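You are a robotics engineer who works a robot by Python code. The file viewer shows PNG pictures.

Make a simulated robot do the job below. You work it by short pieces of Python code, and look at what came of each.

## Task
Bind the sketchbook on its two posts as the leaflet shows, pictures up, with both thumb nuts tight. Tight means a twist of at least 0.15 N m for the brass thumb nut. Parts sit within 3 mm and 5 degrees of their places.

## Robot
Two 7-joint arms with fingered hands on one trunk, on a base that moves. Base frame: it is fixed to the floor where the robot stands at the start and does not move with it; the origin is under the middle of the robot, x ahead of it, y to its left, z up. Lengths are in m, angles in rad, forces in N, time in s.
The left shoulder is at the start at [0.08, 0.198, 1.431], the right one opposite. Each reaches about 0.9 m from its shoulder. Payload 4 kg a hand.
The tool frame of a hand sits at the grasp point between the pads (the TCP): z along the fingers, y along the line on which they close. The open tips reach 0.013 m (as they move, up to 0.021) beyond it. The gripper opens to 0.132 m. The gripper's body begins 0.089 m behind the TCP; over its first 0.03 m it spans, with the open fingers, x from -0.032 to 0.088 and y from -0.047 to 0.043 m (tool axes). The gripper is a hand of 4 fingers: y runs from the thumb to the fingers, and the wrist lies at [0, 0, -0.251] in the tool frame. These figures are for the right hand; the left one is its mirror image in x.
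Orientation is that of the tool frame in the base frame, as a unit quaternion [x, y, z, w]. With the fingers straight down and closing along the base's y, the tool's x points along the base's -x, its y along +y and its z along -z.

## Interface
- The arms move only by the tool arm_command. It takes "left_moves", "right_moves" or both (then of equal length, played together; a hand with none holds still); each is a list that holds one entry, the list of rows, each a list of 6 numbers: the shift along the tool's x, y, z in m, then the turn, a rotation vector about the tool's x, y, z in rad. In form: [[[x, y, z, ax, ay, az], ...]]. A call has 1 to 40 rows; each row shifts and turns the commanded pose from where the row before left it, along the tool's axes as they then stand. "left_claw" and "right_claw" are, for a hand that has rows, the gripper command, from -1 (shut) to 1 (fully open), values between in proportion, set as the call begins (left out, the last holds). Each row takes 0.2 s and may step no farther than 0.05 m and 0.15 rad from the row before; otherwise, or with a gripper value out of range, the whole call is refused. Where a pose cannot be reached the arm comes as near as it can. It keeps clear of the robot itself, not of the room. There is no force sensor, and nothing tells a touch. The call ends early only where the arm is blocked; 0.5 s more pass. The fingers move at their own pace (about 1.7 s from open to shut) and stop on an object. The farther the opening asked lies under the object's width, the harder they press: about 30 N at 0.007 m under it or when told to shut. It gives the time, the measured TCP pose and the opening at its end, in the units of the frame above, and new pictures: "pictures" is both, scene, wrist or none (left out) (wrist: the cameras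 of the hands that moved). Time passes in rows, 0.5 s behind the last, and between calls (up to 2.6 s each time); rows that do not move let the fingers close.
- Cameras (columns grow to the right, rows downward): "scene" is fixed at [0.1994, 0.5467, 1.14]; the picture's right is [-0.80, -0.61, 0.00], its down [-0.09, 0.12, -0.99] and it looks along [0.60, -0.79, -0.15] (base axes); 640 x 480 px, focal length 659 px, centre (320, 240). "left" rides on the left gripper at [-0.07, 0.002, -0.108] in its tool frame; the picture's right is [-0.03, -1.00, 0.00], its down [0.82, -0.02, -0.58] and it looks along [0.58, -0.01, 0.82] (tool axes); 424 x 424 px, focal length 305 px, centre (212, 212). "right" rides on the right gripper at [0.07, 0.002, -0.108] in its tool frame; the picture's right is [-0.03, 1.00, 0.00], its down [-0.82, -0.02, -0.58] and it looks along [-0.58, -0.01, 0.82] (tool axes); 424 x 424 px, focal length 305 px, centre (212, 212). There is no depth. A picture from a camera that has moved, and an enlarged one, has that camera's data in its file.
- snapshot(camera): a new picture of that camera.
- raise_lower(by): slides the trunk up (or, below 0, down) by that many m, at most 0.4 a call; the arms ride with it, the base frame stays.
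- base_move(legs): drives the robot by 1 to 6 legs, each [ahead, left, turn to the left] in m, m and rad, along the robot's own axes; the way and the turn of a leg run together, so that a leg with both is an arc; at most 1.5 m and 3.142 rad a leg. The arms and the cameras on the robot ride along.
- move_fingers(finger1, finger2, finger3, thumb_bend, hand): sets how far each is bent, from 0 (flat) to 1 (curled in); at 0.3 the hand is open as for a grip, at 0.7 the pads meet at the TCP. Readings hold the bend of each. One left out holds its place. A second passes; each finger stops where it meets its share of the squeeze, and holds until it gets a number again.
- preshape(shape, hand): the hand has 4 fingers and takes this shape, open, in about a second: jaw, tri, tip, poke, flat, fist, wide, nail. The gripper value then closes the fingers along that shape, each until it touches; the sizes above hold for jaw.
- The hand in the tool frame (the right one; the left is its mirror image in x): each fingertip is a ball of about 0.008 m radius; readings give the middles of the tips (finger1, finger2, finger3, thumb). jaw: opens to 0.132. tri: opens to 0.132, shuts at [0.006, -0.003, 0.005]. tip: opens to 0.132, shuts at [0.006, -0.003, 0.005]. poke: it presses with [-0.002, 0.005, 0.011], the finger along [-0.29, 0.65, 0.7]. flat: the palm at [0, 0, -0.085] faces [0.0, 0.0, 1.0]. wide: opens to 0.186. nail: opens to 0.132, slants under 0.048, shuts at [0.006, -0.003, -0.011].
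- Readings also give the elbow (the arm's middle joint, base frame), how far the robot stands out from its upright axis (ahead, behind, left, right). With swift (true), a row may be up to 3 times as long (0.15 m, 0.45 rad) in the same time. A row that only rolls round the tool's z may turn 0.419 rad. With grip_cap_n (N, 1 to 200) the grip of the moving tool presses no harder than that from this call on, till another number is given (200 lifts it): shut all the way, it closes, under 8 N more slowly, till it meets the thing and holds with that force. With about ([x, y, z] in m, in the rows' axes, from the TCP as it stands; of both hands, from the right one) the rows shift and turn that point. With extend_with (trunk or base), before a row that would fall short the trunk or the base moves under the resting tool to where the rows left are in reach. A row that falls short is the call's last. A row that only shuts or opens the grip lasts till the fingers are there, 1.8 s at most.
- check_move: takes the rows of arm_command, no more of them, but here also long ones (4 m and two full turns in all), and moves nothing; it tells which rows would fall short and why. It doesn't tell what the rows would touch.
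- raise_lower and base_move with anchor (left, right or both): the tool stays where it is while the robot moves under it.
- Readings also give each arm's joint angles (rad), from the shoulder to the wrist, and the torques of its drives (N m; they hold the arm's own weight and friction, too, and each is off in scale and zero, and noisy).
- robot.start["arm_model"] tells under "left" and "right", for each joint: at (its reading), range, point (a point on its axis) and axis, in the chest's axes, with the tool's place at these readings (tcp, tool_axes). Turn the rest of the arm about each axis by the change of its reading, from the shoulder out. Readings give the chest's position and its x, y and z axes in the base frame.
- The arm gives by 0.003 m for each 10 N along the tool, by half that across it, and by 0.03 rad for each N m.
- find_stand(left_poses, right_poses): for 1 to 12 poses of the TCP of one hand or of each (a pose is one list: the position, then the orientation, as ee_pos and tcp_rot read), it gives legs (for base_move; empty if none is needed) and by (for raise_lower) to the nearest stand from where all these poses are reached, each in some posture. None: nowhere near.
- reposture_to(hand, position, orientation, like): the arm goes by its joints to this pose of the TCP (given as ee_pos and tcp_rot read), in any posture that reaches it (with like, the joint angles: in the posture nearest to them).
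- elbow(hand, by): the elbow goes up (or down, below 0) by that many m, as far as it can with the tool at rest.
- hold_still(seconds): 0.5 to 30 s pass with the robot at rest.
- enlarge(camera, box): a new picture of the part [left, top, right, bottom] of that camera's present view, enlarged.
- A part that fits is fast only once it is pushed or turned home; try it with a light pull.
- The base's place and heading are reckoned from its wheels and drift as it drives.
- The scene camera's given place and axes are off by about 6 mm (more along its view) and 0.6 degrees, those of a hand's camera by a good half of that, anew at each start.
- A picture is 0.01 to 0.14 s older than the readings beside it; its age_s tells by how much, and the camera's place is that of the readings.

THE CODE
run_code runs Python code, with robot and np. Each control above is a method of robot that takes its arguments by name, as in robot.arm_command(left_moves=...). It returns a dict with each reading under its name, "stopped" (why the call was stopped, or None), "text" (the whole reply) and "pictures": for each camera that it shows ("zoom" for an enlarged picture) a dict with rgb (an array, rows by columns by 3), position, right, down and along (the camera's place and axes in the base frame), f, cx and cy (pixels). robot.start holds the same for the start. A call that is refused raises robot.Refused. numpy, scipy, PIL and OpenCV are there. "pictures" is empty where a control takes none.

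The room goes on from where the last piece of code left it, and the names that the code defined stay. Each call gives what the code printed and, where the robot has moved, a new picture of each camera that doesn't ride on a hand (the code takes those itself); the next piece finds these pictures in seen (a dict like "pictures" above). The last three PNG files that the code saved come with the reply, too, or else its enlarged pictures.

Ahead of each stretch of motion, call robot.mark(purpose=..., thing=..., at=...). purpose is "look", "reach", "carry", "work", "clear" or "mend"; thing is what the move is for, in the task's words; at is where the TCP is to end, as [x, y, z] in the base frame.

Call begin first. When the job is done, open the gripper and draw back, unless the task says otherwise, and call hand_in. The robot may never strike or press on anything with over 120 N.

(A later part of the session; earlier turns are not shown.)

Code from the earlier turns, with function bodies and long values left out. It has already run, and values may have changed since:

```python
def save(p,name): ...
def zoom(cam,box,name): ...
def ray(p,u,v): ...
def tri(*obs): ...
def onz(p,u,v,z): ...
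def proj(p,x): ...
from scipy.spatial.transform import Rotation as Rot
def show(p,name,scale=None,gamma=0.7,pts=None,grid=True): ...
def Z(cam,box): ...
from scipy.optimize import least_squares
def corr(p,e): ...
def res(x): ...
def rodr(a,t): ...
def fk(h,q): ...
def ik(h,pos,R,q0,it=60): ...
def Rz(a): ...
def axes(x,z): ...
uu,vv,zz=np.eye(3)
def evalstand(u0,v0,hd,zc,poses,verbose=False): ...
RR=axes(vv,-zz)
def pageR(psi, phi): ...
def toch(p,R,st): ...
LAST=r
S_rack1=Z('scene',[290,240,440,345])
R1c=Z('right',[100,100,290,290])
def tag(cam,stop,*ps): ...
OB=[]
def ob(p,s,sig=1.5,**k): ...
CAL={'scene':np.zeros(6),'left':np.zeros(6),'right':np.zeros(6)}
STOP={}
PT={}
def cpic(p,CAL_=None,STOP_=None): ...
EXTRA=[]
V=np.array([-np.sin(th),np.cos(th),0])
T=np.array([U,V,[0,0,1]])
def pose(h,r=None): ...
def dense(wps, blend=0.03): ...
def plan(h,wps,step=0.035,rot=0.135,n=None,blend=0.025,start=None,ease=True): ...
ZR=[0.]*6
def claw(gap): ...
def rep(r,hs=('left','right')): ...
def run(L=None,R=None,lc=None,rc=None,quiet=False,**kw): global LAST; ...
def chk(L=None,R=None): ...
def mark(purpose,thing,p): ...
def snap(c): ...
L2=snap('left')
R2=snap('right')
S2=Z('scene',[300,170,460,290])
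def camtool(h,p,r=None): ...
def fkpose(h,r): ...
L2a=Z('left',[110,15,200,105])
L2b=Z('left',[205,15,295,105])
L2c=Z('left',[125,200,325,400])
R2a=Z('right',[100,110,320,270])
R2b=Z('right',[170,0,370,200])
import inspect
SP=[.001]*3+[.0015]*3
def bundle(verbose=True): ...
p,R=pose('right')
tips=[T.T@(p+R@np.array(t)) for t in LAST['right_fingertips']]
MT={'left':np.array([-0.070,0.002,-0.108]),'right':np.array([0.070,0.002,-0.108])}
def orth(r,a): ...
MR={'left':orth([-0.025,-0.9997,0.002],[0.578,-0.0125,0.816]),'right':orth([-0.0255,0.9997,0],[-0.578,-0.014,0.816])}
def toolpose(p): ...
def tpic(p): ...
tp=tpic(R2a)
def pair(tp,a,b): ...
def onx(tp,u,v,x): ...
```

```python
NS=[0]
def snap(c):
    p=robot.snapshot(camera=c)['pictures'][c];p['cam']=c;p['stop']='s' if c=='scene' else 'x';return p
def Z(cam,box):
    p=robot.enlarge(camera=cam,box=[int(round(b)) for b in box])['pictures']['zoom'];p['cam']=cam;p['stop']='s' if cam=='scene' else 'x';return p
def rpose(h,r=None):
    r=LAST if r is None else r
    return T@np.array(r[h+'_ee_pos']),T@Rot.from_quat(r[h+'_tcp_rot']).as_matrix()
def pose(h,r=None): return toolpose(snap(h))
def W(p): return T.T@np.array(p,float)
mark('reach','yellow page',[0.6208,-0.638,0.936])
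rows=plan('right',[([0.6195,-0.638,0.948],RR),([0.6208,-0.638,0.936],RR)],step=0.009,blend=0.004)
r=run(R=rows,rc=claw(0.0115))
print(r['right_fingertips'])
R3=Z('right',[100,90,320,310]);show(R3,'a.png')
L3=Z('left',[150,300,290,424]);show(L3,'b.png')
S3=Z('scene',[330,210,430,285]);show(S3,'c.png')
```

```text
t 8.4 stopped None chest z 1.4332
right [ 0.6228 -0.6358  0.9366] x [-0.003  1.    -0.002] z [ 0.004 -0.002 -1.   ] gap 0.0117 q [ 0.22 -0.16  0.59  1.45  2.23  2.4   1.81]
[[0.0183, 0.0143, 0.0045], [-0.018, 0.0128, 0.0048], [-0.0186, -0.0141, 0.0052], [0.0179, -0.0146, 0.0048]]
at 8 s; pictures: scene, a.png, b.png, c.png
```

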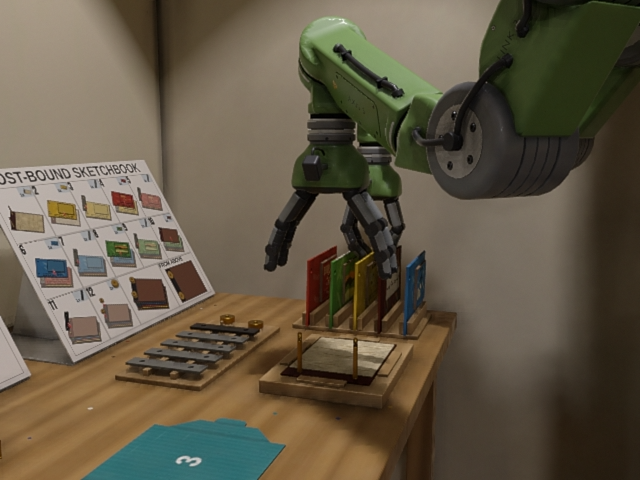

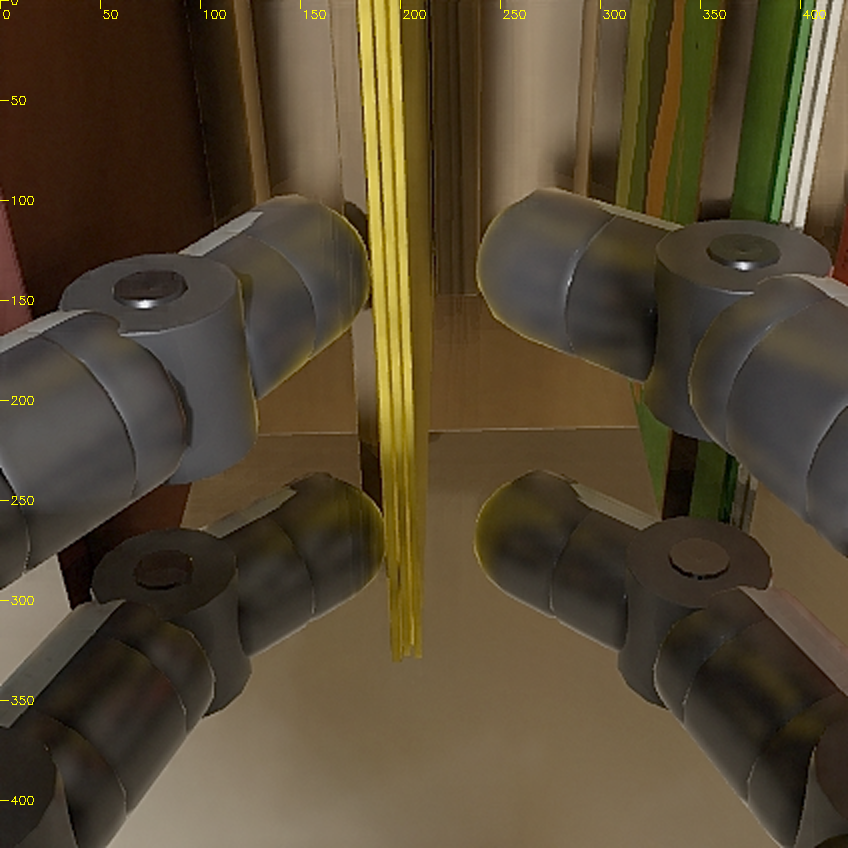

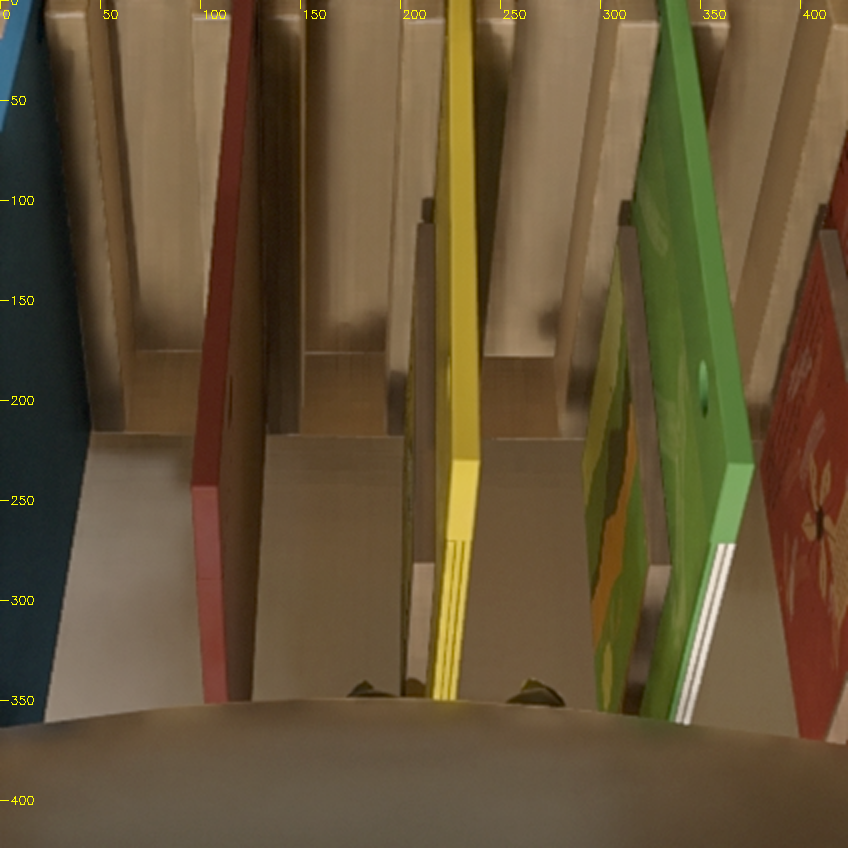

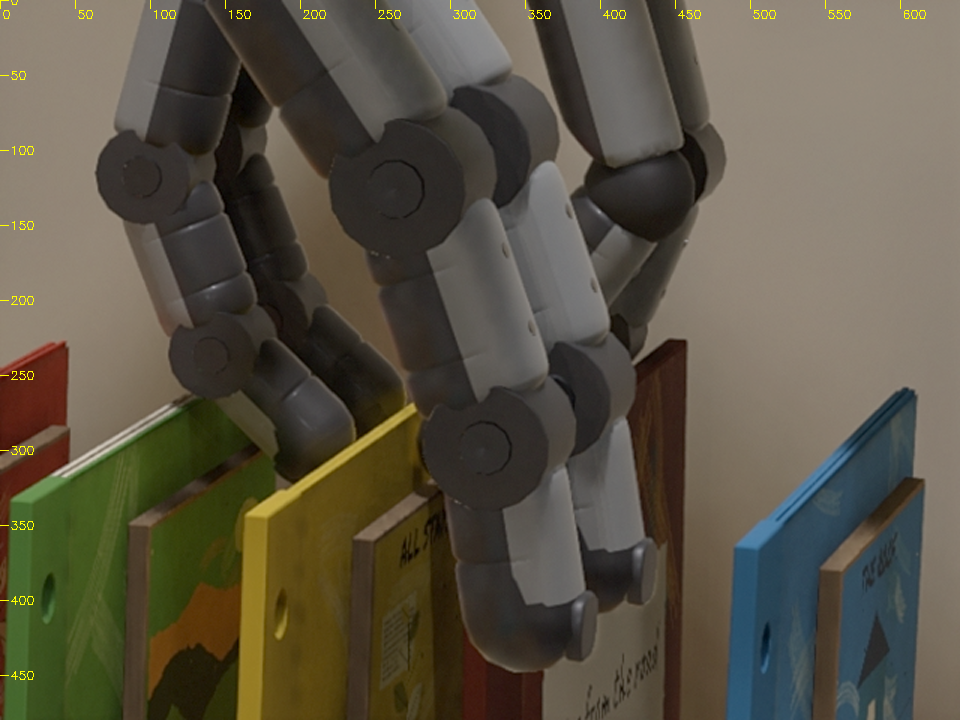

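```python
def onplane(p,u,v,n,c):
    o,d=ray(p,u,v);n=np.array(n,float);return o+d*(c-o@n)/(d@n)
print(toolpose(R3)[0])
print('corner',T@onplane(cpic(R3),393/2,661/2,V,-0.6706))
print('corner tool',onx(tpic(R3),393/2,661/2,-0.6706-toolpose(R3)[0][1]))
r=run(R=[ZR],rc=-1,grip_cap_n=20)
print(r['right_fingertips'])
R4=Z('right',[100,90,320,310]);show(R4,'a.png')
```

```text
[ 0.6228 -0.6358  0.9366]
corner [ 0.6179 -0.6706  0.9362]
corner tool [-0.0348 -0.005   0.0005]
t 9.6 stopped None chest z 1.4332
right [ 0.6205 -0.6363  0.9348] x [ 0.001  1.    -0.002] z [ 0.    -0.002 -1.   ] gap 0.0015 q [ 0.22 -0.16  0.59  1.44  2.23  2.39  1.81]
[[0.018, 0.0078, 0.0038], [-0.0179, 0.0072, 0.0038], [-0.0184, -0.0071, 0.0046], [0.017, -0.0061, 0.0033]]
at 10 s; pictures: scene, a.png
```

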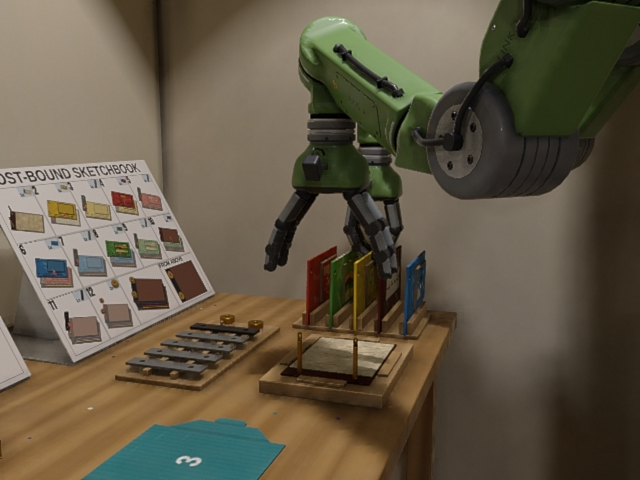

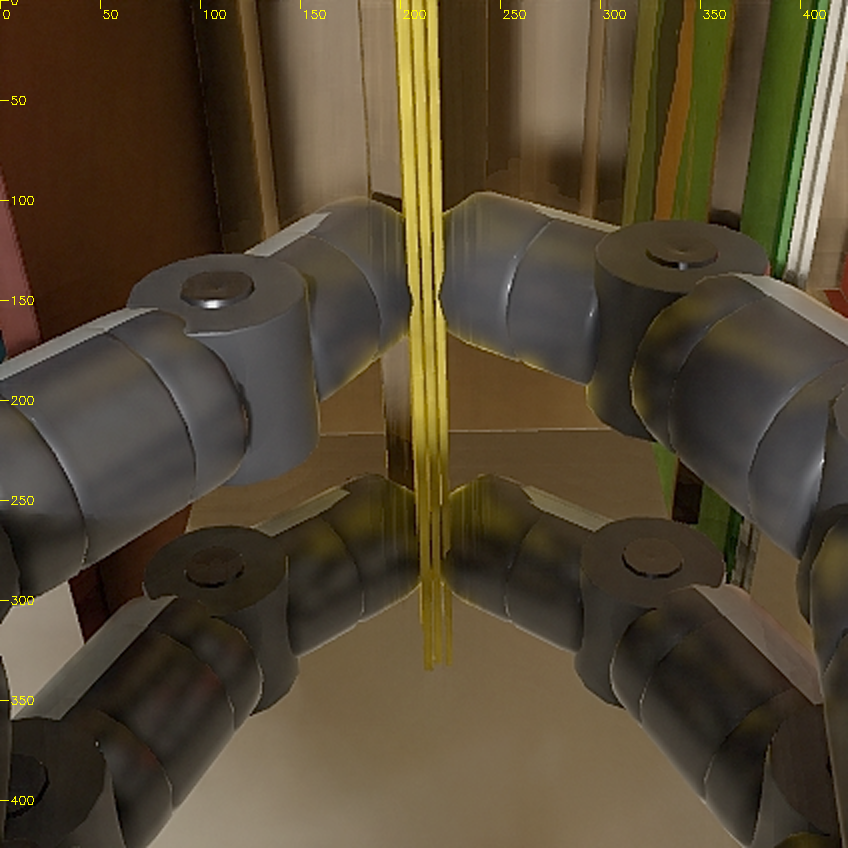

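```python
EST={'right':(np.array([0.6215,-0.637,0.9358]),RR.copy()),'left':(np.array([0.6008,-0.3245,0.975]),toolpose(L2)[1])}
def pose(h,r=None): return EST[h][0].copy(),EST[h][1].copy()
def apply_rows(p,R,rows,about=None):
    p=p.copy();R=R.copy()
    for w in rows:
        dR=Rot.from_rotvec(w[3:]).as_matrix()
        if about is not None: p=p+R@np.array(about)
        p=p+R@np.array(w[:3]);R=R@dR
        if about is not None: p=p-R@np.array(about)
    return p,R
LOG=[]
def run(L=None,R=None,lc=None,rc=None,quiet=False,K=None,**kw):
    global LAST
    if L is not None and R is not None:
        n=max(len(L),len(R));L=L+[ZR]*(n-len(L));R=R+[ZR]*(n-len(R))
    a=dict(kw)
    if L is not None:
        a['left_moves']=[L]
        if lc is not None: a['left_claw']=lc
    if R is not None:
        a['right_moves']=[R]
        if rc is not None: a['right_claw']=rc
    r=robot.arm_command(**a);LAST=r
    if not quiet: print('t',r['clock'],'stopped',r['stopped'],'chest z',r['chest position'][2])
    for h,rows in(('left',L),('right',R)):
        if rows is None: continue
        p,Rm=apply_rows(*EST[h],rows,kw.get('about'));pm,Rr_=rpose(h,r)
        dp=pm-p;dr=Rot.from_matrix(Rr_@Rm.T).as_rotvec()
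        k=(0.25 if K is None else K) if np.linalg.norm(dp)<0.008 and not r['stopped'] else 1
        EST[h]=(p+k*dp,Rot.from_rotvec(k*dr).as_matrix()@Rm)
        LOG.append((h,p,Rm,pm,Rr_,fkpose(h,r)))
        if not quiet: print(' ',h,'est',EST[h][0],'read-cmd mm',(dp*1e3).round(1),'mrad',(dr*1e3).round(0),'fk-cmd',((fkpose(h,r)[0]-p)*1e3).round(1),'gap',r[h+'_finger_gap'],'q',np.round(r[h+'_joint angles'],2))
    return r
RH=axes(-vv,uu)
HR=np.array([0.70,-0.44,1.048])
Rr=plan('right',[([0.6215,-0.637,0.975],RR),([0.6215,-0.60,1.06],RR),(HR,RR)])
Lr=plan('left',[([0.645,-0.363,0.994],RH),([0.697,-0.363,0.994],RH)])
print(len(Rr),len(Lr));c=chk(Lr,Rr)
mark('carry','yellow page',HR)
r=run(R=plan('right',[([0.6215,-0.637,0.965],RR)],step=0.01))
R5=Z('right',[100,90,320,310]);show(R5,'a.png');show(Z('left',[130,250,310,424]),'b.png')
```

```text
10 14
every row is in reach
left fingertips at the last pose, as now bent (base frame): [[0.777, -0.102, 0.92], [0.788, -0.136, 0.92], [0.788, -0.135, 1.068], [0.777, -0.101, 1.068]]
right fingertips at the last pose, as now bent (base frame): [[0.806, -0.172, 1.043], [0.817, -0.206, 1.044], [0.804, -0.21, 1.043], [0.792, -0.176, 1.044]]
t 10.9 stopped None chest z 1.4332
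  right est [ 0.6216 -0.637   0.965 ] read-cmd mm [ 0.3 -0.1  0.1] mrad [-3. -2.  1.] fk-cmd [-0.7  0.6  1.6] gap 0.0012 q [ 0.22 -0.19  0.7   1.44  2.14  2.52  1.71]
at 11 s; pictures: scene, a.png, b.png
```

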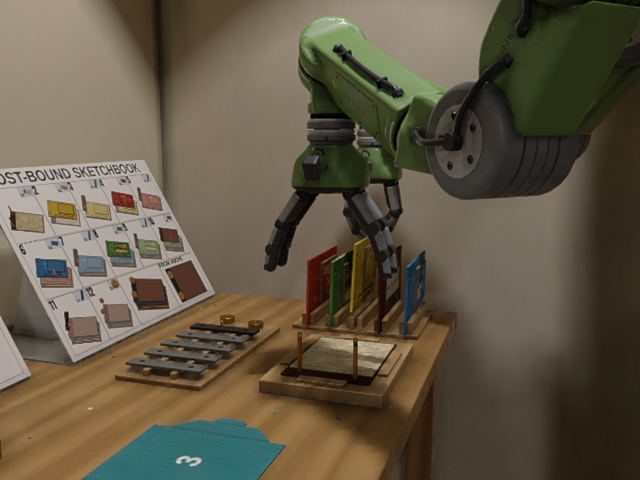

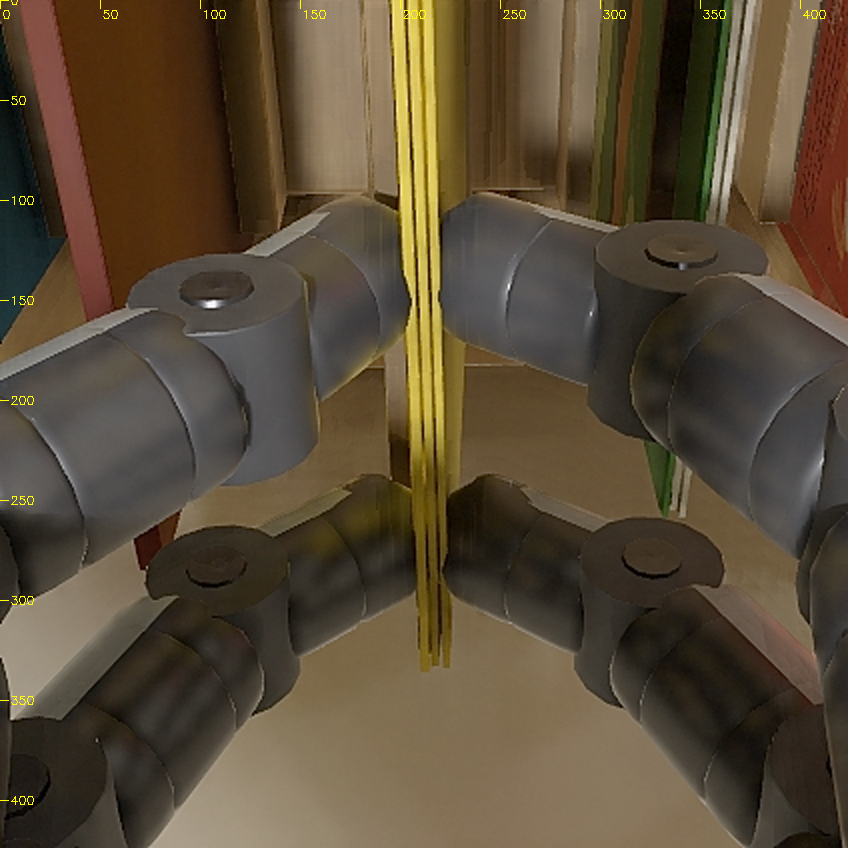

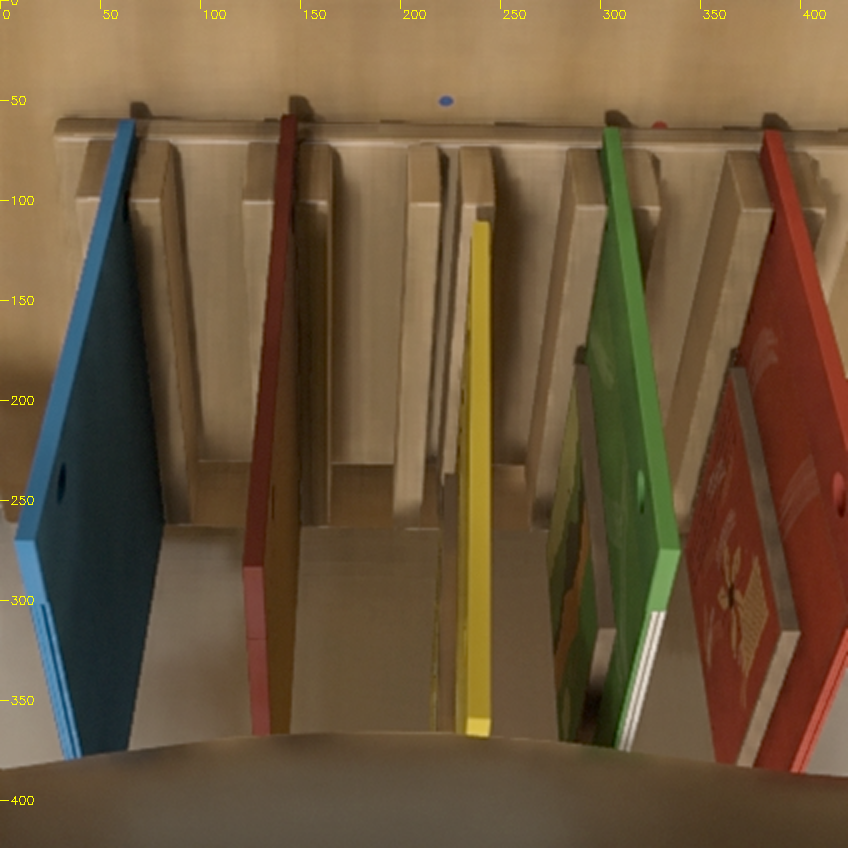

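```python
def traj(h,rows):
    p,R=pose(h);o=[(p,R)]
    for w in rows: o.append(apply_rows(*o[-1],[w]))
    return o
HL=np.array([0.64,-0.363,0.994])
Lr=plan('left',[(HL,RH)])
Rr=plan('right',[([0.6215,-0.615,1.062],RR),([0.68,-0.53,1.058],RR),(HR,RR)],n=len(Lr)+1)
Lr2=Lr+[ZR]*(len(Rr)-len(Lr))
for (pl_,Rl_),(pr_,Rr_) in zip(traj('left',Lr2),traj('right',Rr)):
    tips=[pl_+Rl_@[x,y,0.005] for x in(-.018,.018) for y in(-.074,.074)]
    lo=pr_+[-.008,-.034,-.108];hi=pr_+[.012,.119,0.0]
    print(pr_.round(3),round(min(np.linalg.norm(t-np.clip(t,lo,hi)) for t in tips),3),end=' | ')
r=run(Lr,Rr)
L6=snap('left');show(L6,'a.png');S6=Z('scene',[260,130,420,290]);show(S6,'b.png')
```

```text
[ 0.622 -0.637  0.965] 0.18 | [ 0.622 -0.634  0.978] 0.176 | [ 0.622 -0.629  0.999] 0.169 | [ 0.622 -0.624  1.021] 0.161 | [ 0.622 -0.619  1.042] 0.153 | [ 0.628 -0.607  1.059] 0.136 | [ 0.64  -0.589  1.061] 0.112 | [ 0.652 -0.57   1.06 ] 0.088 | [ 0.665 -0.552  1.059] 0.066 | [ 0.676 -0.533  1.058] 0.044 | [ 0.684 -0.513  1.056] 0.026 | [ 0.689 -0.491  1.054] 0.029 | [ 0.693 -0.47   1.051] 0.041 | [ 0.698 -0.449  1.049] 0.049 | [ 0.7   -0.44   1.048] 0.051 | t 14.3 stopped None chest z 1.4323
  left est [ 0.6399 -0.3628  0.9942] read-cmd mm [-0.3  0.9  0.6] mrad [-1.  4.  5.] fk-cmd [-1.4  0.4  1. ] gap 0.132 q [-1.24 -0.17  0.03  1.5   1.01  1.75  1.25]
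  right est [ 0.7005 -0.4394  1.048 ] read-cmd mm [2.  2.3 0.1] mrad [-3. -2.  1.] fk-cmd [-0.7  2.4  1.2] gap 0.0004 q [-0.3  -0.17  1.18  0.98  2.05  2.63  2.15]
at 14 s; pictures: scene, a.png, b.png
```

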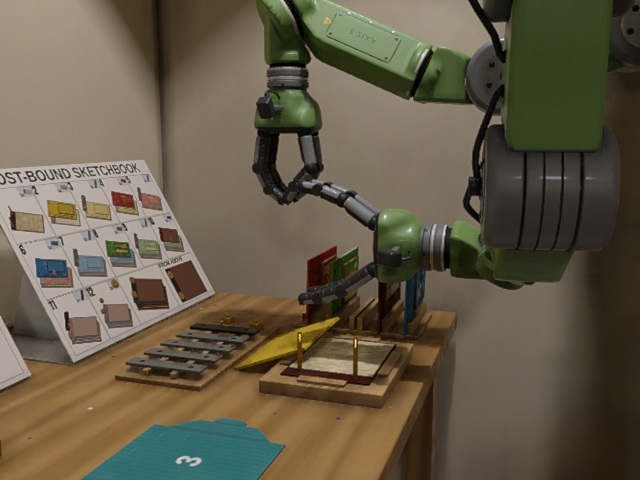

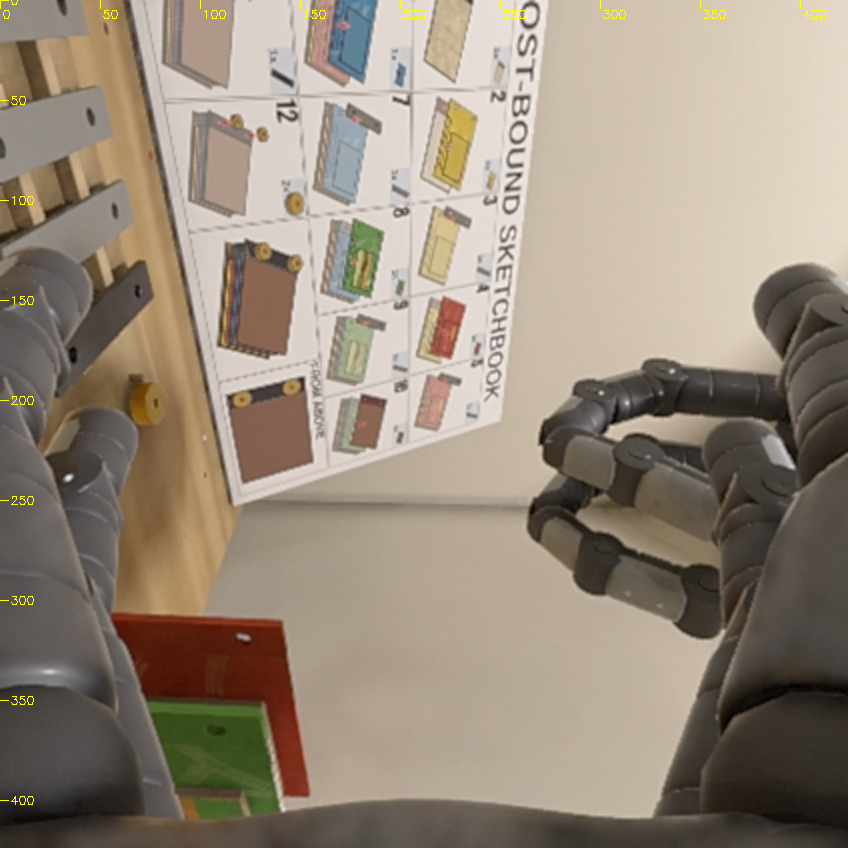

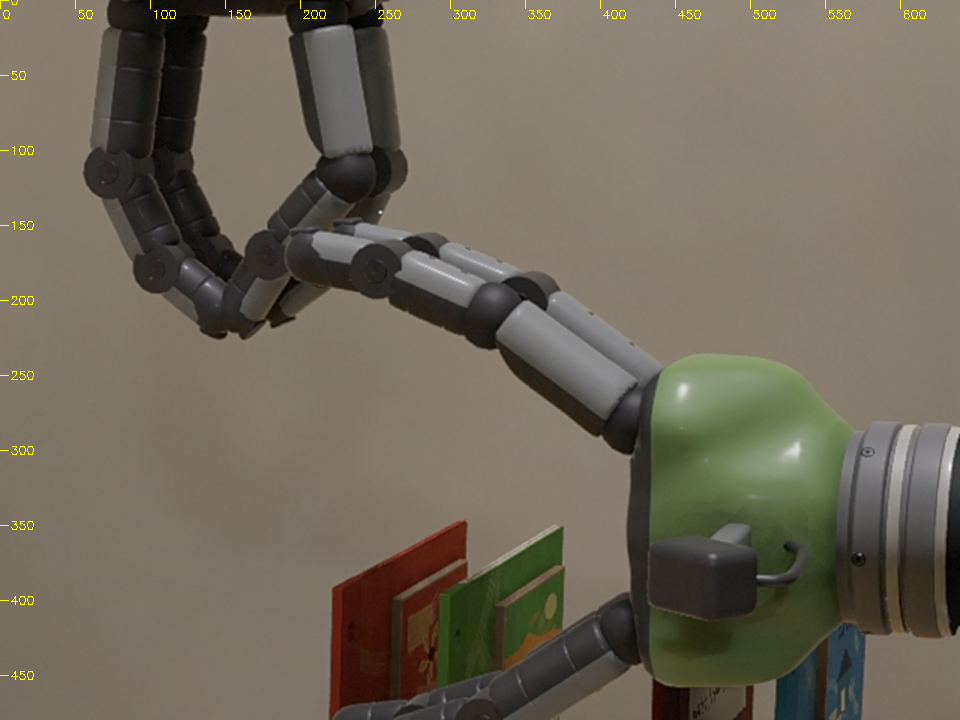

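```python
S7=Z('scene',[215,295,375,400]);show(S7,'a.png')
R7=snap('right');show(R7,'b.png')
S7b=Z('scene',[105,290,275,400]);show(S7b,'c.png')
```

```text
at 14 s; pictures: a.png, b.png, c.png
```

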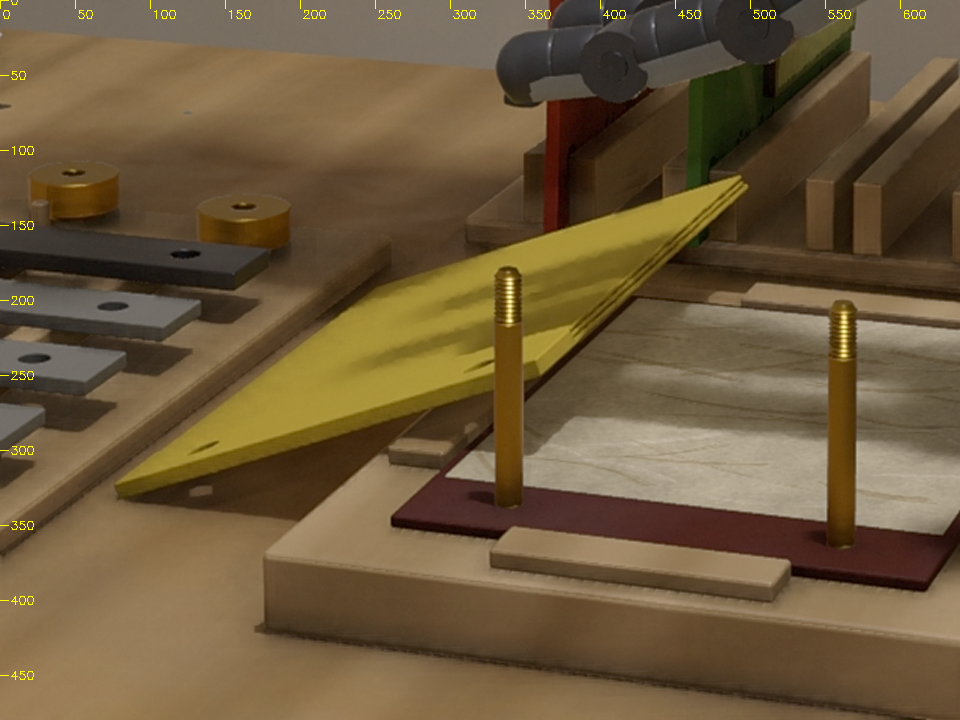

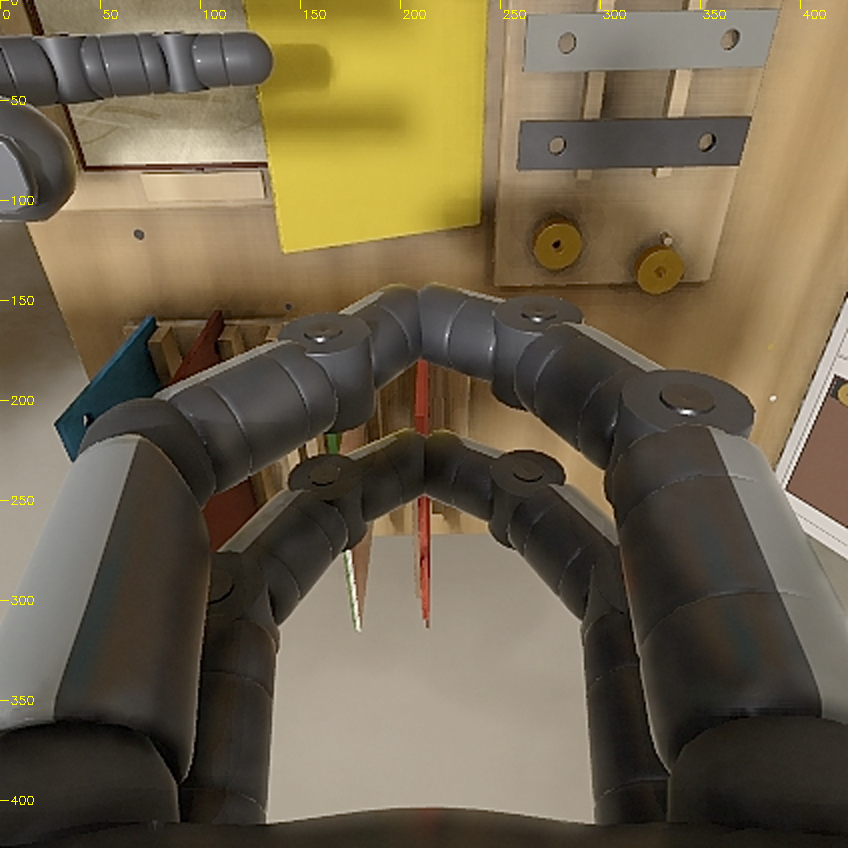

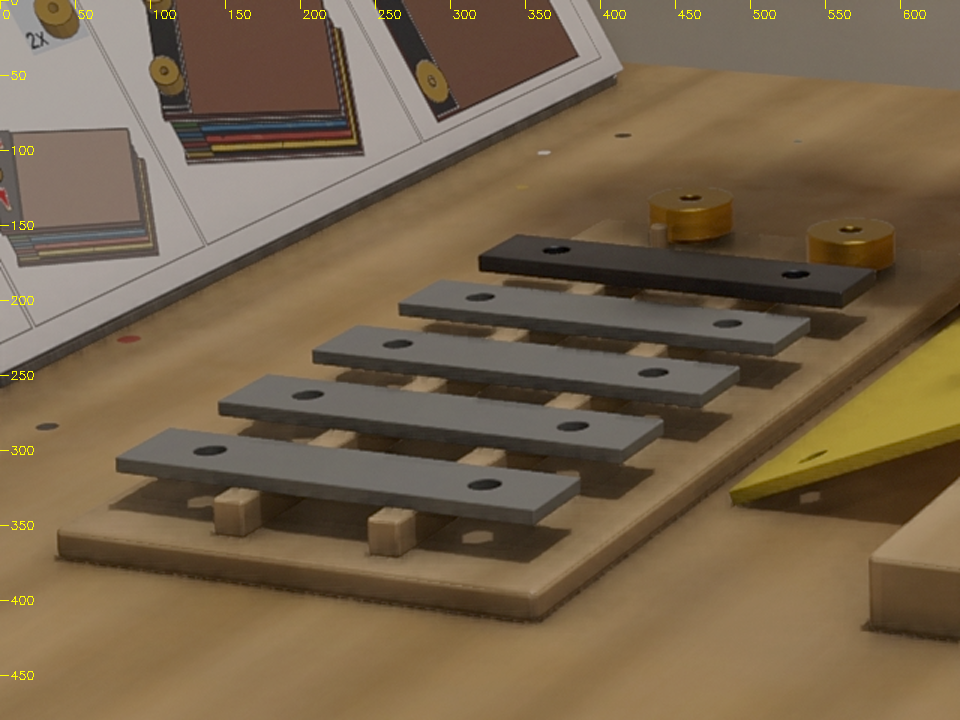

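```python
t=Z('left',[130,250,310,424]);q=dict(L2)
for k in('f','cx','cy'): q[k]=t[k]
q=cpic(q)
print('blue',T@onplane(q,15/2,541/2,V,-0.5174),'green',T@onplane(q,659/2,549/2,V,-0.5178))
print('yellow top',T@onplane(q,467/2,718/2,V,-0.5178),'bottom',T@onplane(q,473/2,222/2,V,-0.5178))
R7z=Z('right',[120,0,260,140]);show(R7z,'a.png')
S7c=Z('scene',[290,308,350,353]);show(S7c,'b.png')
cS=cpic(S7);cR=cpic(R7)
A,_=tri((cS,740/1.5,176/1.5),(cR,284/2,253/2));B,_2=tri((cS,378/1.5,288/1.5),(cR,480/2,223/2))
print('near free',T@A,_,'far free',T@B,_2)
C=onz(cS,116/1.5,486/1.5,0.825);print('far spine',T@C)
print(np.linalg.norm(A-B),np.linalg.norm(B-C))
print('nuts',T@onz(cR,557/2,244/2,0.841),T@onz(cR,660/2,271/2,0.841),'bar',T@onz(cR,557/2,145/2,0.8425),T@onz(cR,707/2,141/2,0.8425))
print('tray edge',T@onz(cR,497/2,280/2,0.8273),T@onz(cR,503/2,20/2,0.8273))
```

```text
blue [ 0.5367 -0.5174  0.9371] green [ 0.6558 -0.5178  0.9367]
yellow top [ 0.6188 -0.5178  0.9666] bottom [ 0.625  -0.5178  0.8597]
near free [ 0.633  -0.4678  0.8643] [0.0006, 0.0006] far free [ 0.7313 -0.468   0.8256] [0.0013, 0.0013]
far spine [ 0.7315 -0.315   0.825 ]
0.10570993067811757 0.15303714082421285
nuts [ 0.772  -0.4747  0.841 ] [ 0.8293 -0.4909  0.841 ] bar [ 0.7666 -0.426   0.8425] [ 0.838  -0.426   0.8425]
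tray edge [ 0.7431 -0.4995  0.8273] [ 0.74   -0.3762  0.8273]
at 14 s; pictures: a.png, b.png
```

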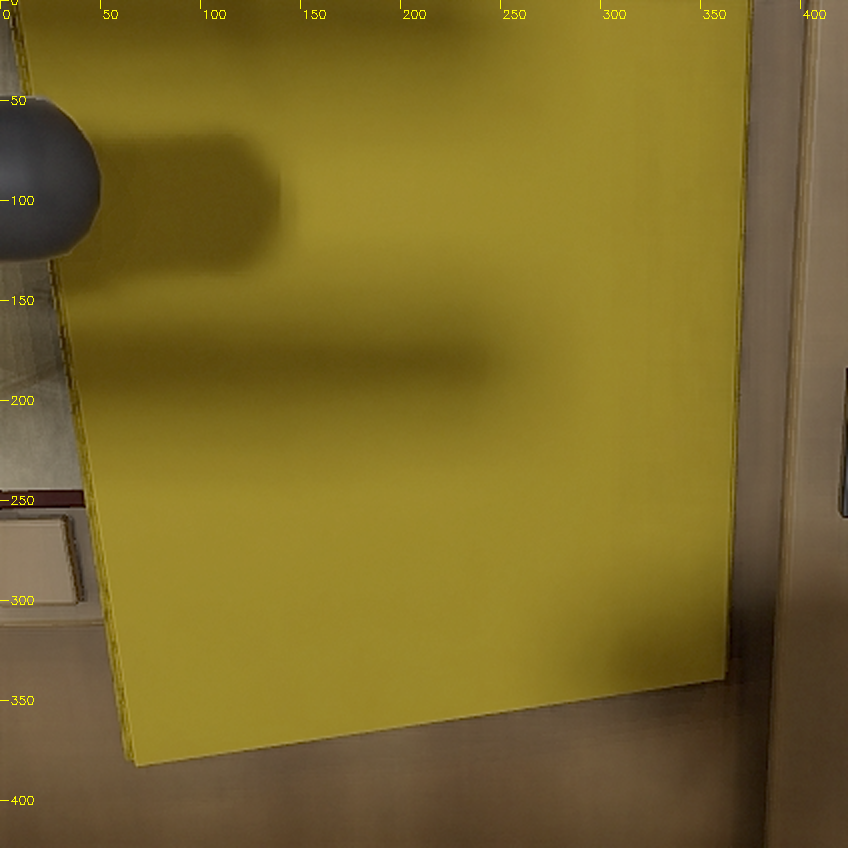

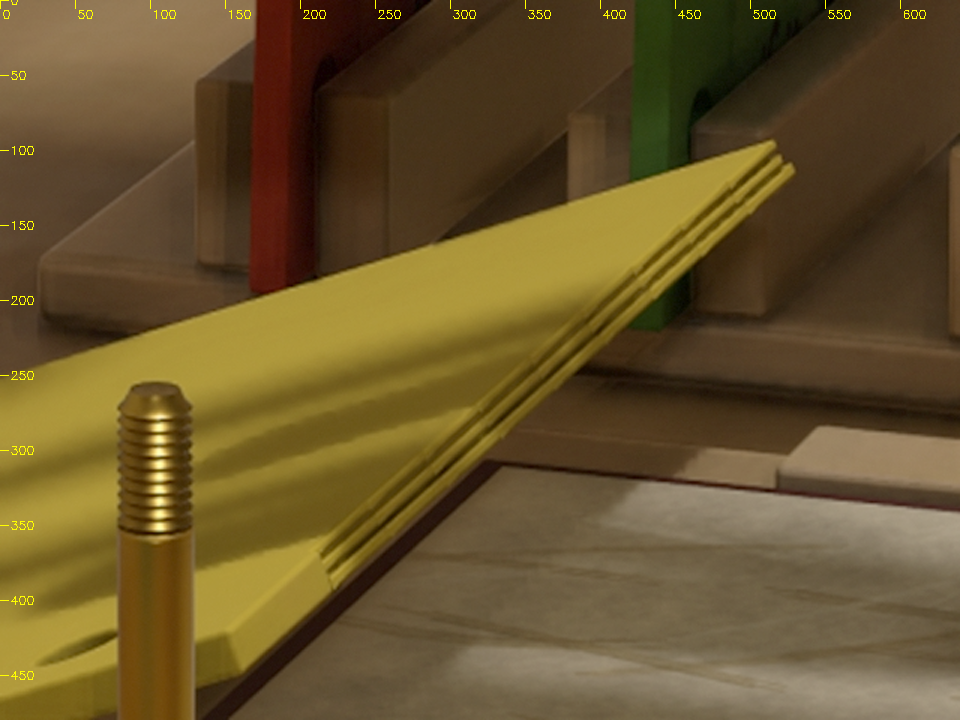

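```python
def Rb(beta): 
    b=np.radians(beta);return axes(vv,[np.cos(b),0,-np.sin(b)])
Pv=np.array([0.730,0,0.821]);vR=-0.432;g=0.016
def tcp_from_ball(B,beta):
    R=Rb(beta);return np.array([B[0],vR,B[2]])+(g/2+0.008)*R[:,1]-0.005*R[:,2],R
def ballpos(theta,depth):
    t=np.radians(theta);return Pv+(0.1085-depth)*np.array([-np.cos(t),0,np.sin(t)])+0.008*np.array([-np.sin(t),0,-np.cos(t)])
pre=tcp_from_ball([0.600,0,0.858],58);print(pre[0])
arc=[tcp_from_ball([0.622,0,0.8545],58)]+[tcp_from_ball(ballpos(th_,0.006+0.001*(th_-23)/68),min(90,58+(th_-23)*0.62)) for th_ in np.linspace(23.5,91.5,10)]
for a in arc: print(a[0])
for cand in [([0.66,-0.17,1.08],RH),([0.68,-0.19,1.07],RH),([0.66,-0.18,1.04],Rz(-0.35)@Rot.from_rotvec(vv*0.35).as_matrix()@RH)]:
    Lr=plan('left',[cand]);print(len(Lr));chk(Lr)
```

```text
[ 0.6109 -0.432   0.8707]
[ 0.6329 -0.432   0.8672]
[ 0.6438 -0.432   0.8672]
[ 0.6502 -0.432   0.8787]
[ 0.658  -0.432   0.8893]
[ 0.6672 -0.432   0.8988]
[ 0.6776 -0.432   0.907 ]
[ 0.6891 -0.432   0.9138]
[ 0.7014 -0.432   0.9191]
[ 0.7143 -0.432   0.923 ]
[ 0.7273 -0.432   0.9262]
[ 0.7407 -0.432   0.9277]
8
every row is in reach
left fingertips at the last pose, as now bent (base frame): [[0.68, 0.069, 1.005], [0.691, 0.035, 1.005], [0.691, 0.036, 1.153], [0.68, 0.07, 1.153]]
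7
every row is in reach
left fingertips at the last pose, as now bent (base frame): [[0.705, 0.057, 0.995], [0.717, 0.023, 0.995], [0.717, 0.024, 1.143], [0.705, 0.058, 1.143]]
7
left hand would fall short: row 7 (row 7: joint 2, 5 at its end (1 is at the shoulder); short by 0.015 m and 0.035 rad; no clear posture reaches the last pose from here; it does with the base 0.1 m ahead and 0.0 to the left; it does with the tool turned by [0.07, 0.192, 0.175] rad about the base axes; with extend_with the robot looks for a place from which the rows are in reach)
left fingertips at the last pose, as now bent (base frame): [[0.664, 0.059, 0.967], [0.663, 0.023, 0.968], [0.714, 0.023, 1.107], [0.714, 0.059, 1.106]]
at 14 s; pictures: scene
```

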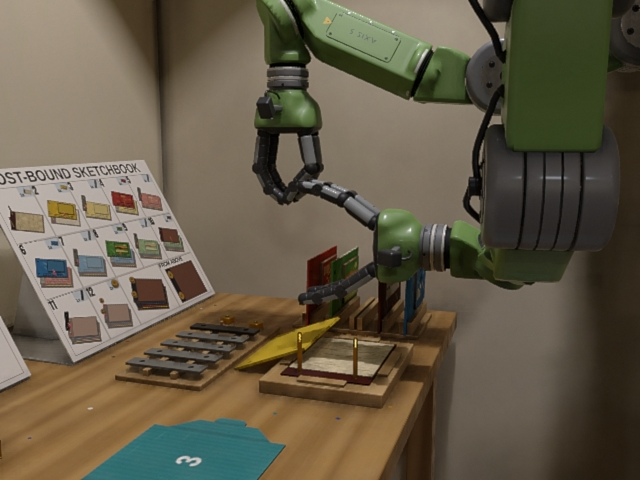

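```python
mark('mend','yellow page',[0.68,-0.19,1.07])
r=run(L=plan('left',[([0.645,-0.28,1.005],RH),([0.68,-0.19,1.07],RH)]))
p1=pre[0]+[0,0,0.004]
Rr=plan('right',[(p1+[-0.005,0,0.04],Rb(60)),(p1,pre[1])],step=0.03,blend=0.015)
c=chk(R=Rr+[]) 
if 'every row is in reach' in c['text']:
    mark('mend','yellow page',p1)
    r=run(R=Rr,rc=claw(g))
    show(snap('right'),'a.png');S8=Z('scene',[280,280,400,370]);show(S8,'b.png')
```

```text
t 16.8 stopped None chest z 1.4318
  left est [ 0.6803 -0.1893  1.0697] read-cmd mm [ 1.2  2.8 -1.1] mrad [-1.  6.  3.] fk-cmd [-0.8  2.6 -1.1] gap 0.132 q [-0.72 -0.71  0.1   2.05  1.18  1.09  1.44]
right hand would fall short: row 8 (row 8: joint 7 at its end (1 is at the shoulder); short by 0.009 m and 0.017 rad; another posture of the arm reaches the last pose; with extend_with the robot looks for a place from which the rows are in reach)
right fingertips at the last pose, as now bent (base frame): [[0.717, -0.194, 0.873], [0.729, -0.228, 0.874], [0.722, -0.23, 0.87], [0.711, -0.196, 0.87]]
at 17 s; pictures: scene
```

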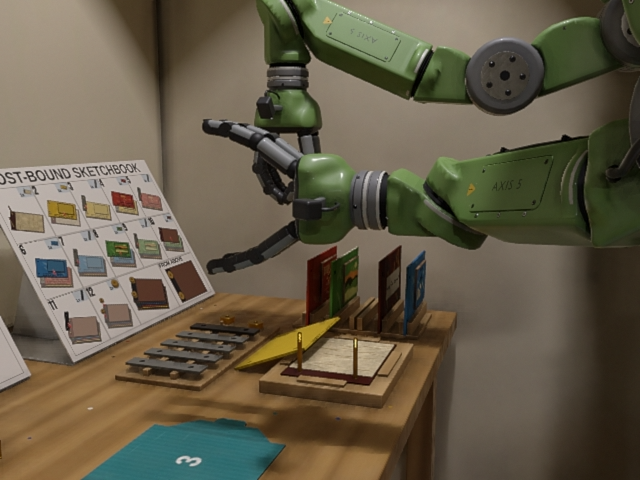

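```python
def ikT(h,p,R,q0=None,dz=0,it=50):
    A=np.array(LAST['chest axes']).T;c=np.array(LAST['chest position'])+[0,0,dz]
    q,err,m,pts=ik(h,A.T@(T.T@np.array(p)-c),A.T@T.T@R,LAST[h+'_joint angles'] if q0 is None else q0,it)
    return q,err,m,(T@(A@pts.T+c[:,None])).T
for dz in(0,-0.03,-0.06,-0.09):
    for nm,(p,R) in [('pre',pre),('a0',arc[0]),('a5',arc[5]),('a10',arc[10]),('ho',([0.72,-0.435,1.0],RR))]:
        q,e,m,pts=ikT('right',p,R,dz=dz);print(dz,nm,round(e,4),q.round(2),pts[3].round(2),pts[4].round(2))
```

```text
0 pre 0.0116 [-0.43 -0.37 -0.06  2.04  2.66  1.26  3.  ] [ 0.18 -0.5   1.11] [ 0.28 -0.48  1.08]
0 a0 0.0051 [-0.41 -0.3  -0.06  1.98  2.67  1.26  3.  ] [ 0.2  -0.49  1.1 ] [ 0.3  -0.47  1.07]
0 a5 0.0 [-0.34  0.03  0.01  1.82  2.44  2.01  2.6 ] [ 0.32 -0.47  1.1 ] [ 0.42 -0.46  1.09]
0 a10 0.0 [-0.3   0.33  0.15  1.33  2.31  2.28  2.41] [ 0.44 -0.46  1.14] [ 0.54 -0.45  1.13]
0 ho 0.0 [-0.3  -0.05  0.98  0.96  2.23  2.41  2.32] [ 0.42 -0.46  1.19] [ 0.52 -0.45  1.19]
-0.03 pre 0.0 [-0.43 -0.39 -0.03  2.12  2.63  1.37  2.99] [ 0.18 -0.5   1.08] [ 0.28 -0.48  1.06]
-0.03 a0 0.0 [-0.41 -0.32 -0.03  2.07  2.64  1.38  2.97] [ 0.2  -0.49  1.07] [ 0.3  -0.47  1.05]
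-0.03 a5 0.0 [-0.34  0.02  0.08  1.86  2.37  2.15  2.52] [ 0.33 -0.47  1.07] [ 0.43 -0.46  1.07]
-0.03 a10 0.0 [-0.3   0.22  0.43  1.22  2.25  2.37  2.35] [ 0.44 -0.46  1.13] [ 0.54 -0.45  1.12]
-0.03 ho 0.0 [-0.3  -0.11  1.19  0.81  2.21  2.43  2.31] [ 0.42 -0.46  1.19] [ 0.52 -0.45  1.19]
-0.06 pre 0.0 [-0.43 -0.4   0.    2.2   2.58  1.5   2.94] [ 0.18 -0.5   1.05] [ 0.28 -0.48  1.04]
-0.06 a0 0.0 [-0.41 -0.33 -0.01  2.14  2.59  1.5   2.91] [ 0.2  -0.49  1.04] [ 0.3  -0.47  1.03]
-0.06 a5 0.0 [-0.34 -0.04  0.23  1.84  2.28  2.29  2.43] [ 0.34 -0.47  1.05] [ 0.44 -0.46  1.06]
-0.06 a10 0.0 [-0.3   0.11  0.74  1.03  2.23  2.4   2.33] [ 0.44 -0.46  1.12] [ 0.54 -0.45  1.12]
-0.06 ho 0.0 [-0.3  -0.13  1.35  0.69  2.18  2.47  2.27] [ 0.42 -0.46  1.18] [ 0.53 -0.45  1.18]
-0.09 pre 0.0 [-0.43 -0.4   0.05  2.26  2.54  1.62  2.87] [ 0.19 -0.5   1.02] [ 0.29 -0.48  1.02]
-0.09 a0 0.0 [-0.41 -0.33  0.03  2.21  2.55  1.63  2.85] [ 0.21 -0.49  1.01] [ 0.31 -0.47  1.01]
-0.09 a5 0.0 [-0.34 -0.15  0.52  1.73  2.22  2.38  2.37] [ 0.34 -0.47  1.03] [ 0.44 -0.46  1.05]
-0.09 a10 0.0 [-0.3   0.03  1.    0.85  2.22  2.41  2.32] [ 0.44 -0.46  1.12] [ 0.54 -0.45  1.11]
-0.09 ho 0.0 [-0.3  -0.12  1.47  0.59  2.13  2.53  2.23] [ 0.42 -0.46  1.17] [ 0.53 -0.45  1.18]
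at 17 s; pictures: none, as the robot has not moved
```

```python
mark('mend','yellow page',p1)
z0=LAST['chest position'][2]
r=robot.raise_lower(by=-0.06);LAST=r
for h in EST:
    print(h,rpose(h)[0],EST[h][0]+[0,0,-0.06]);EST[h]=(0.7*(EST[h][0]+[0,0,-0.06])+0.3*rpose(h)[0],EST[h][1])
print(z0,r['chest position'])
Rr=plan('right',[(p1+[-0.005,0,0.04],Rb(60)),(p1,pre[1])],step=0.03,blend=0.015)
c=chk(R=Rr) 
if 'every row is in reach' in c['text']:
    r=run(R=Rr,rc=claw(g))
    show(snap('right'),'a.png');S8=Z('scene',[280,280,400,370]);show(S8,'b.png')
```

```text
right [ 0.7018 -0.4377  0.9873] [ 0.7005 -0.4394  0.988 ]
left [ 0.6813 -0.1878  1.0093] [ 0.6803 -0.1893  1.0097]
1.4318 [0.3115, -0.1769, 1.3717]
every row is in reach
right fingertips at the last pose, as now bent (base frame): [[0.716, -0.195, 0.873], [0.728, -0.228, 0.874], [0.722, -0.231, 0.87], [0.71, -0.197, 0.87]]
t 20.7 stopped None chest z 1.3718
  right est [ 0.6115 -0.432   0.8746] read-cmd mm [ 2.5  0.2 -0.6] mrad [-0. -6. -5.] fk-cmd [ 0.4 -0.1  0.6] gap 0.0159 q [-0.43 -0.7   0.55  1.89  2.61  1.41  2.98]
at 21 s; pictures: scene, a.png, b.png
```

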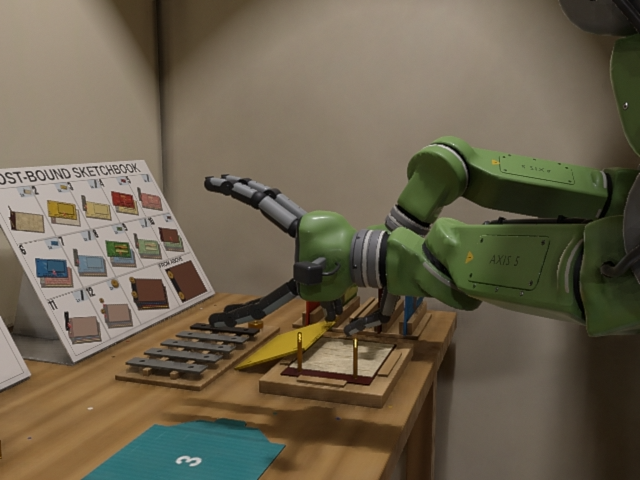

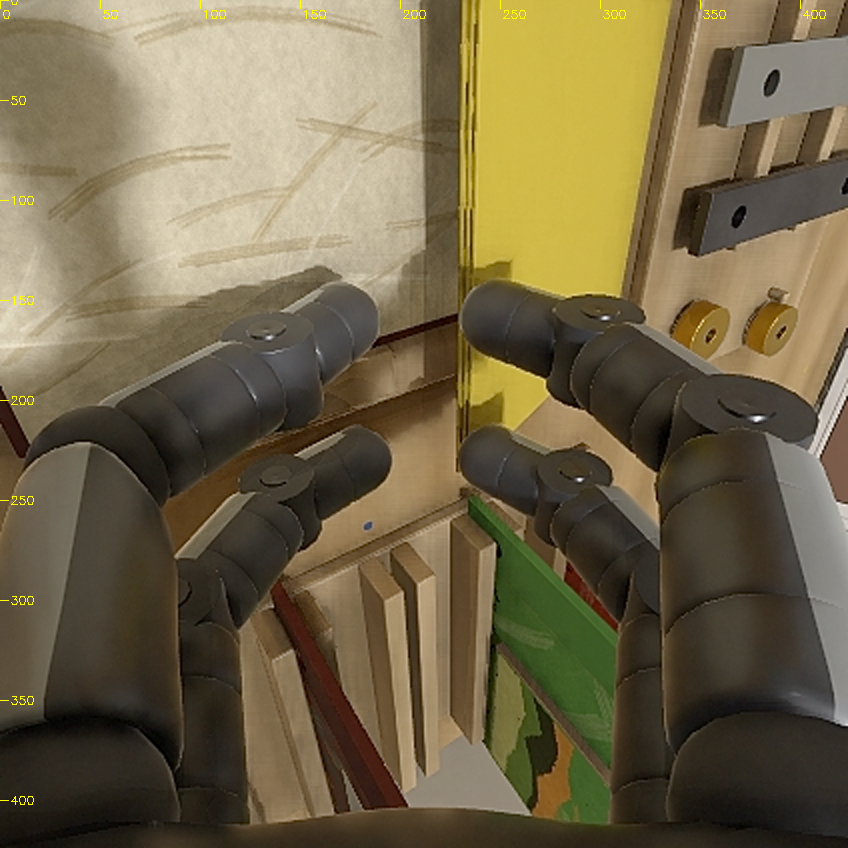

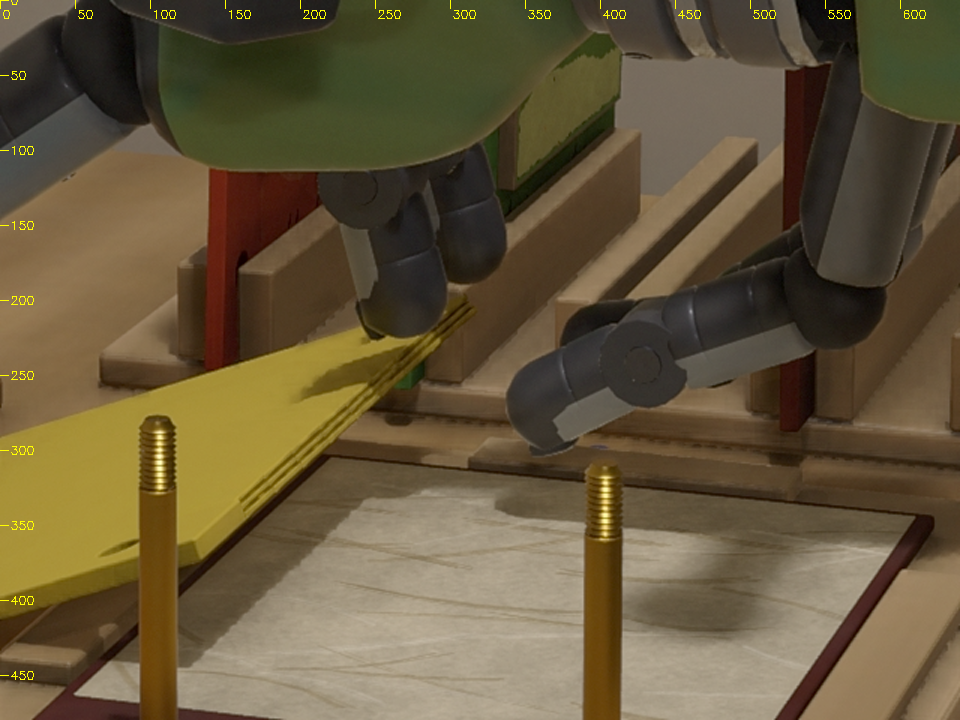

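```python
def tips_of(h,r=None):
    r=LAST if r is None else r
    p,R=pose(h);return [p+R@np.array(t) for t in r[h+'_fingertips']]
print(np.array(tips_of('right')))
cS=cpic(S8)
print('thumb ball',T@onplane(cS,543/1.5,405/1.5,V,-0.414),'far ball',T@onplane(cS,403/1.5,293/1.5,V,-0.414))
print('edge at free corner top/bottom',T@onplane(cS,464/1.5,296/1.5,V,-0.468),T@onplane(cS,475/1.5,310/1.5,V,-0.468))
print('edge at hinge top/bottom',T@onplane(cS,240/1.5,497/1.5,V,-0.337),T@onplane(cS,245/1.5,512/1.5,V,-0.337))
print('spine corner',T@onplane(cS,190/1.5,541/1.5,V,-0.315),T@onplane(cS,197/1.5,561/1.5,V,-0.315))
print('foot',T@onplane(cpic(S7),120/1.5,499/1.5,V,-0.315),T@onplane(cpic(S7),115/1.5,486/1.5,V,-0.315))
def epic(p,h=None):
    # hand picture placed at the estimated tool pose (base frame), mount corrected
    h=p['cam'];pt,Rt=pose(h);q=dict(p);Rc=T.T@Rt@MR[h];q['position']=T.T@(pt+Rt@MT[h]);q['right'],q['down'],q['along']=Rc.T
    return corr(q,CAL[h])
R8=snap('right');e=epic(R8)
print('edge in hand cam',T@onz(e,459/2,100/2,0.861),T@onz(e,477/2,100/2,0.865))
```

```text
[[ 0.6276 -0.4133  0.8797]
 [ 0.6282 -0.4502  0.8788]
 [ 0.6    -0.4499  0.862 ]
 [ 0.6004 -0.4136  0.862 ]]
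thumb ball [ 0.6024 -0.414   0.8615] far ball [ 0.6283 -0.414   0.8795]
edge at free corner top/bottom [ 0.633  -0.468   0.8642] [ 0.6308 -0.468   0.8617]
edge at hinge top/bottom [ 0.6322 -0.337   0.8651] [ 0.6314 -0.337   0.8626]
spine corner [ 0.6331 -0.315   0.8644] [ 0.6319 -0.315   0.8611]
foot [ 0.7306 -0.315   0.8221] [ 0.7318 -0.315   0.825 ]
edge in hand cam [ 0.631  -0.3749  0.861 ] [ 0.6323 -0.3746  0.865 ]
at 21 s; pictures: none, as the robot has not moved
```

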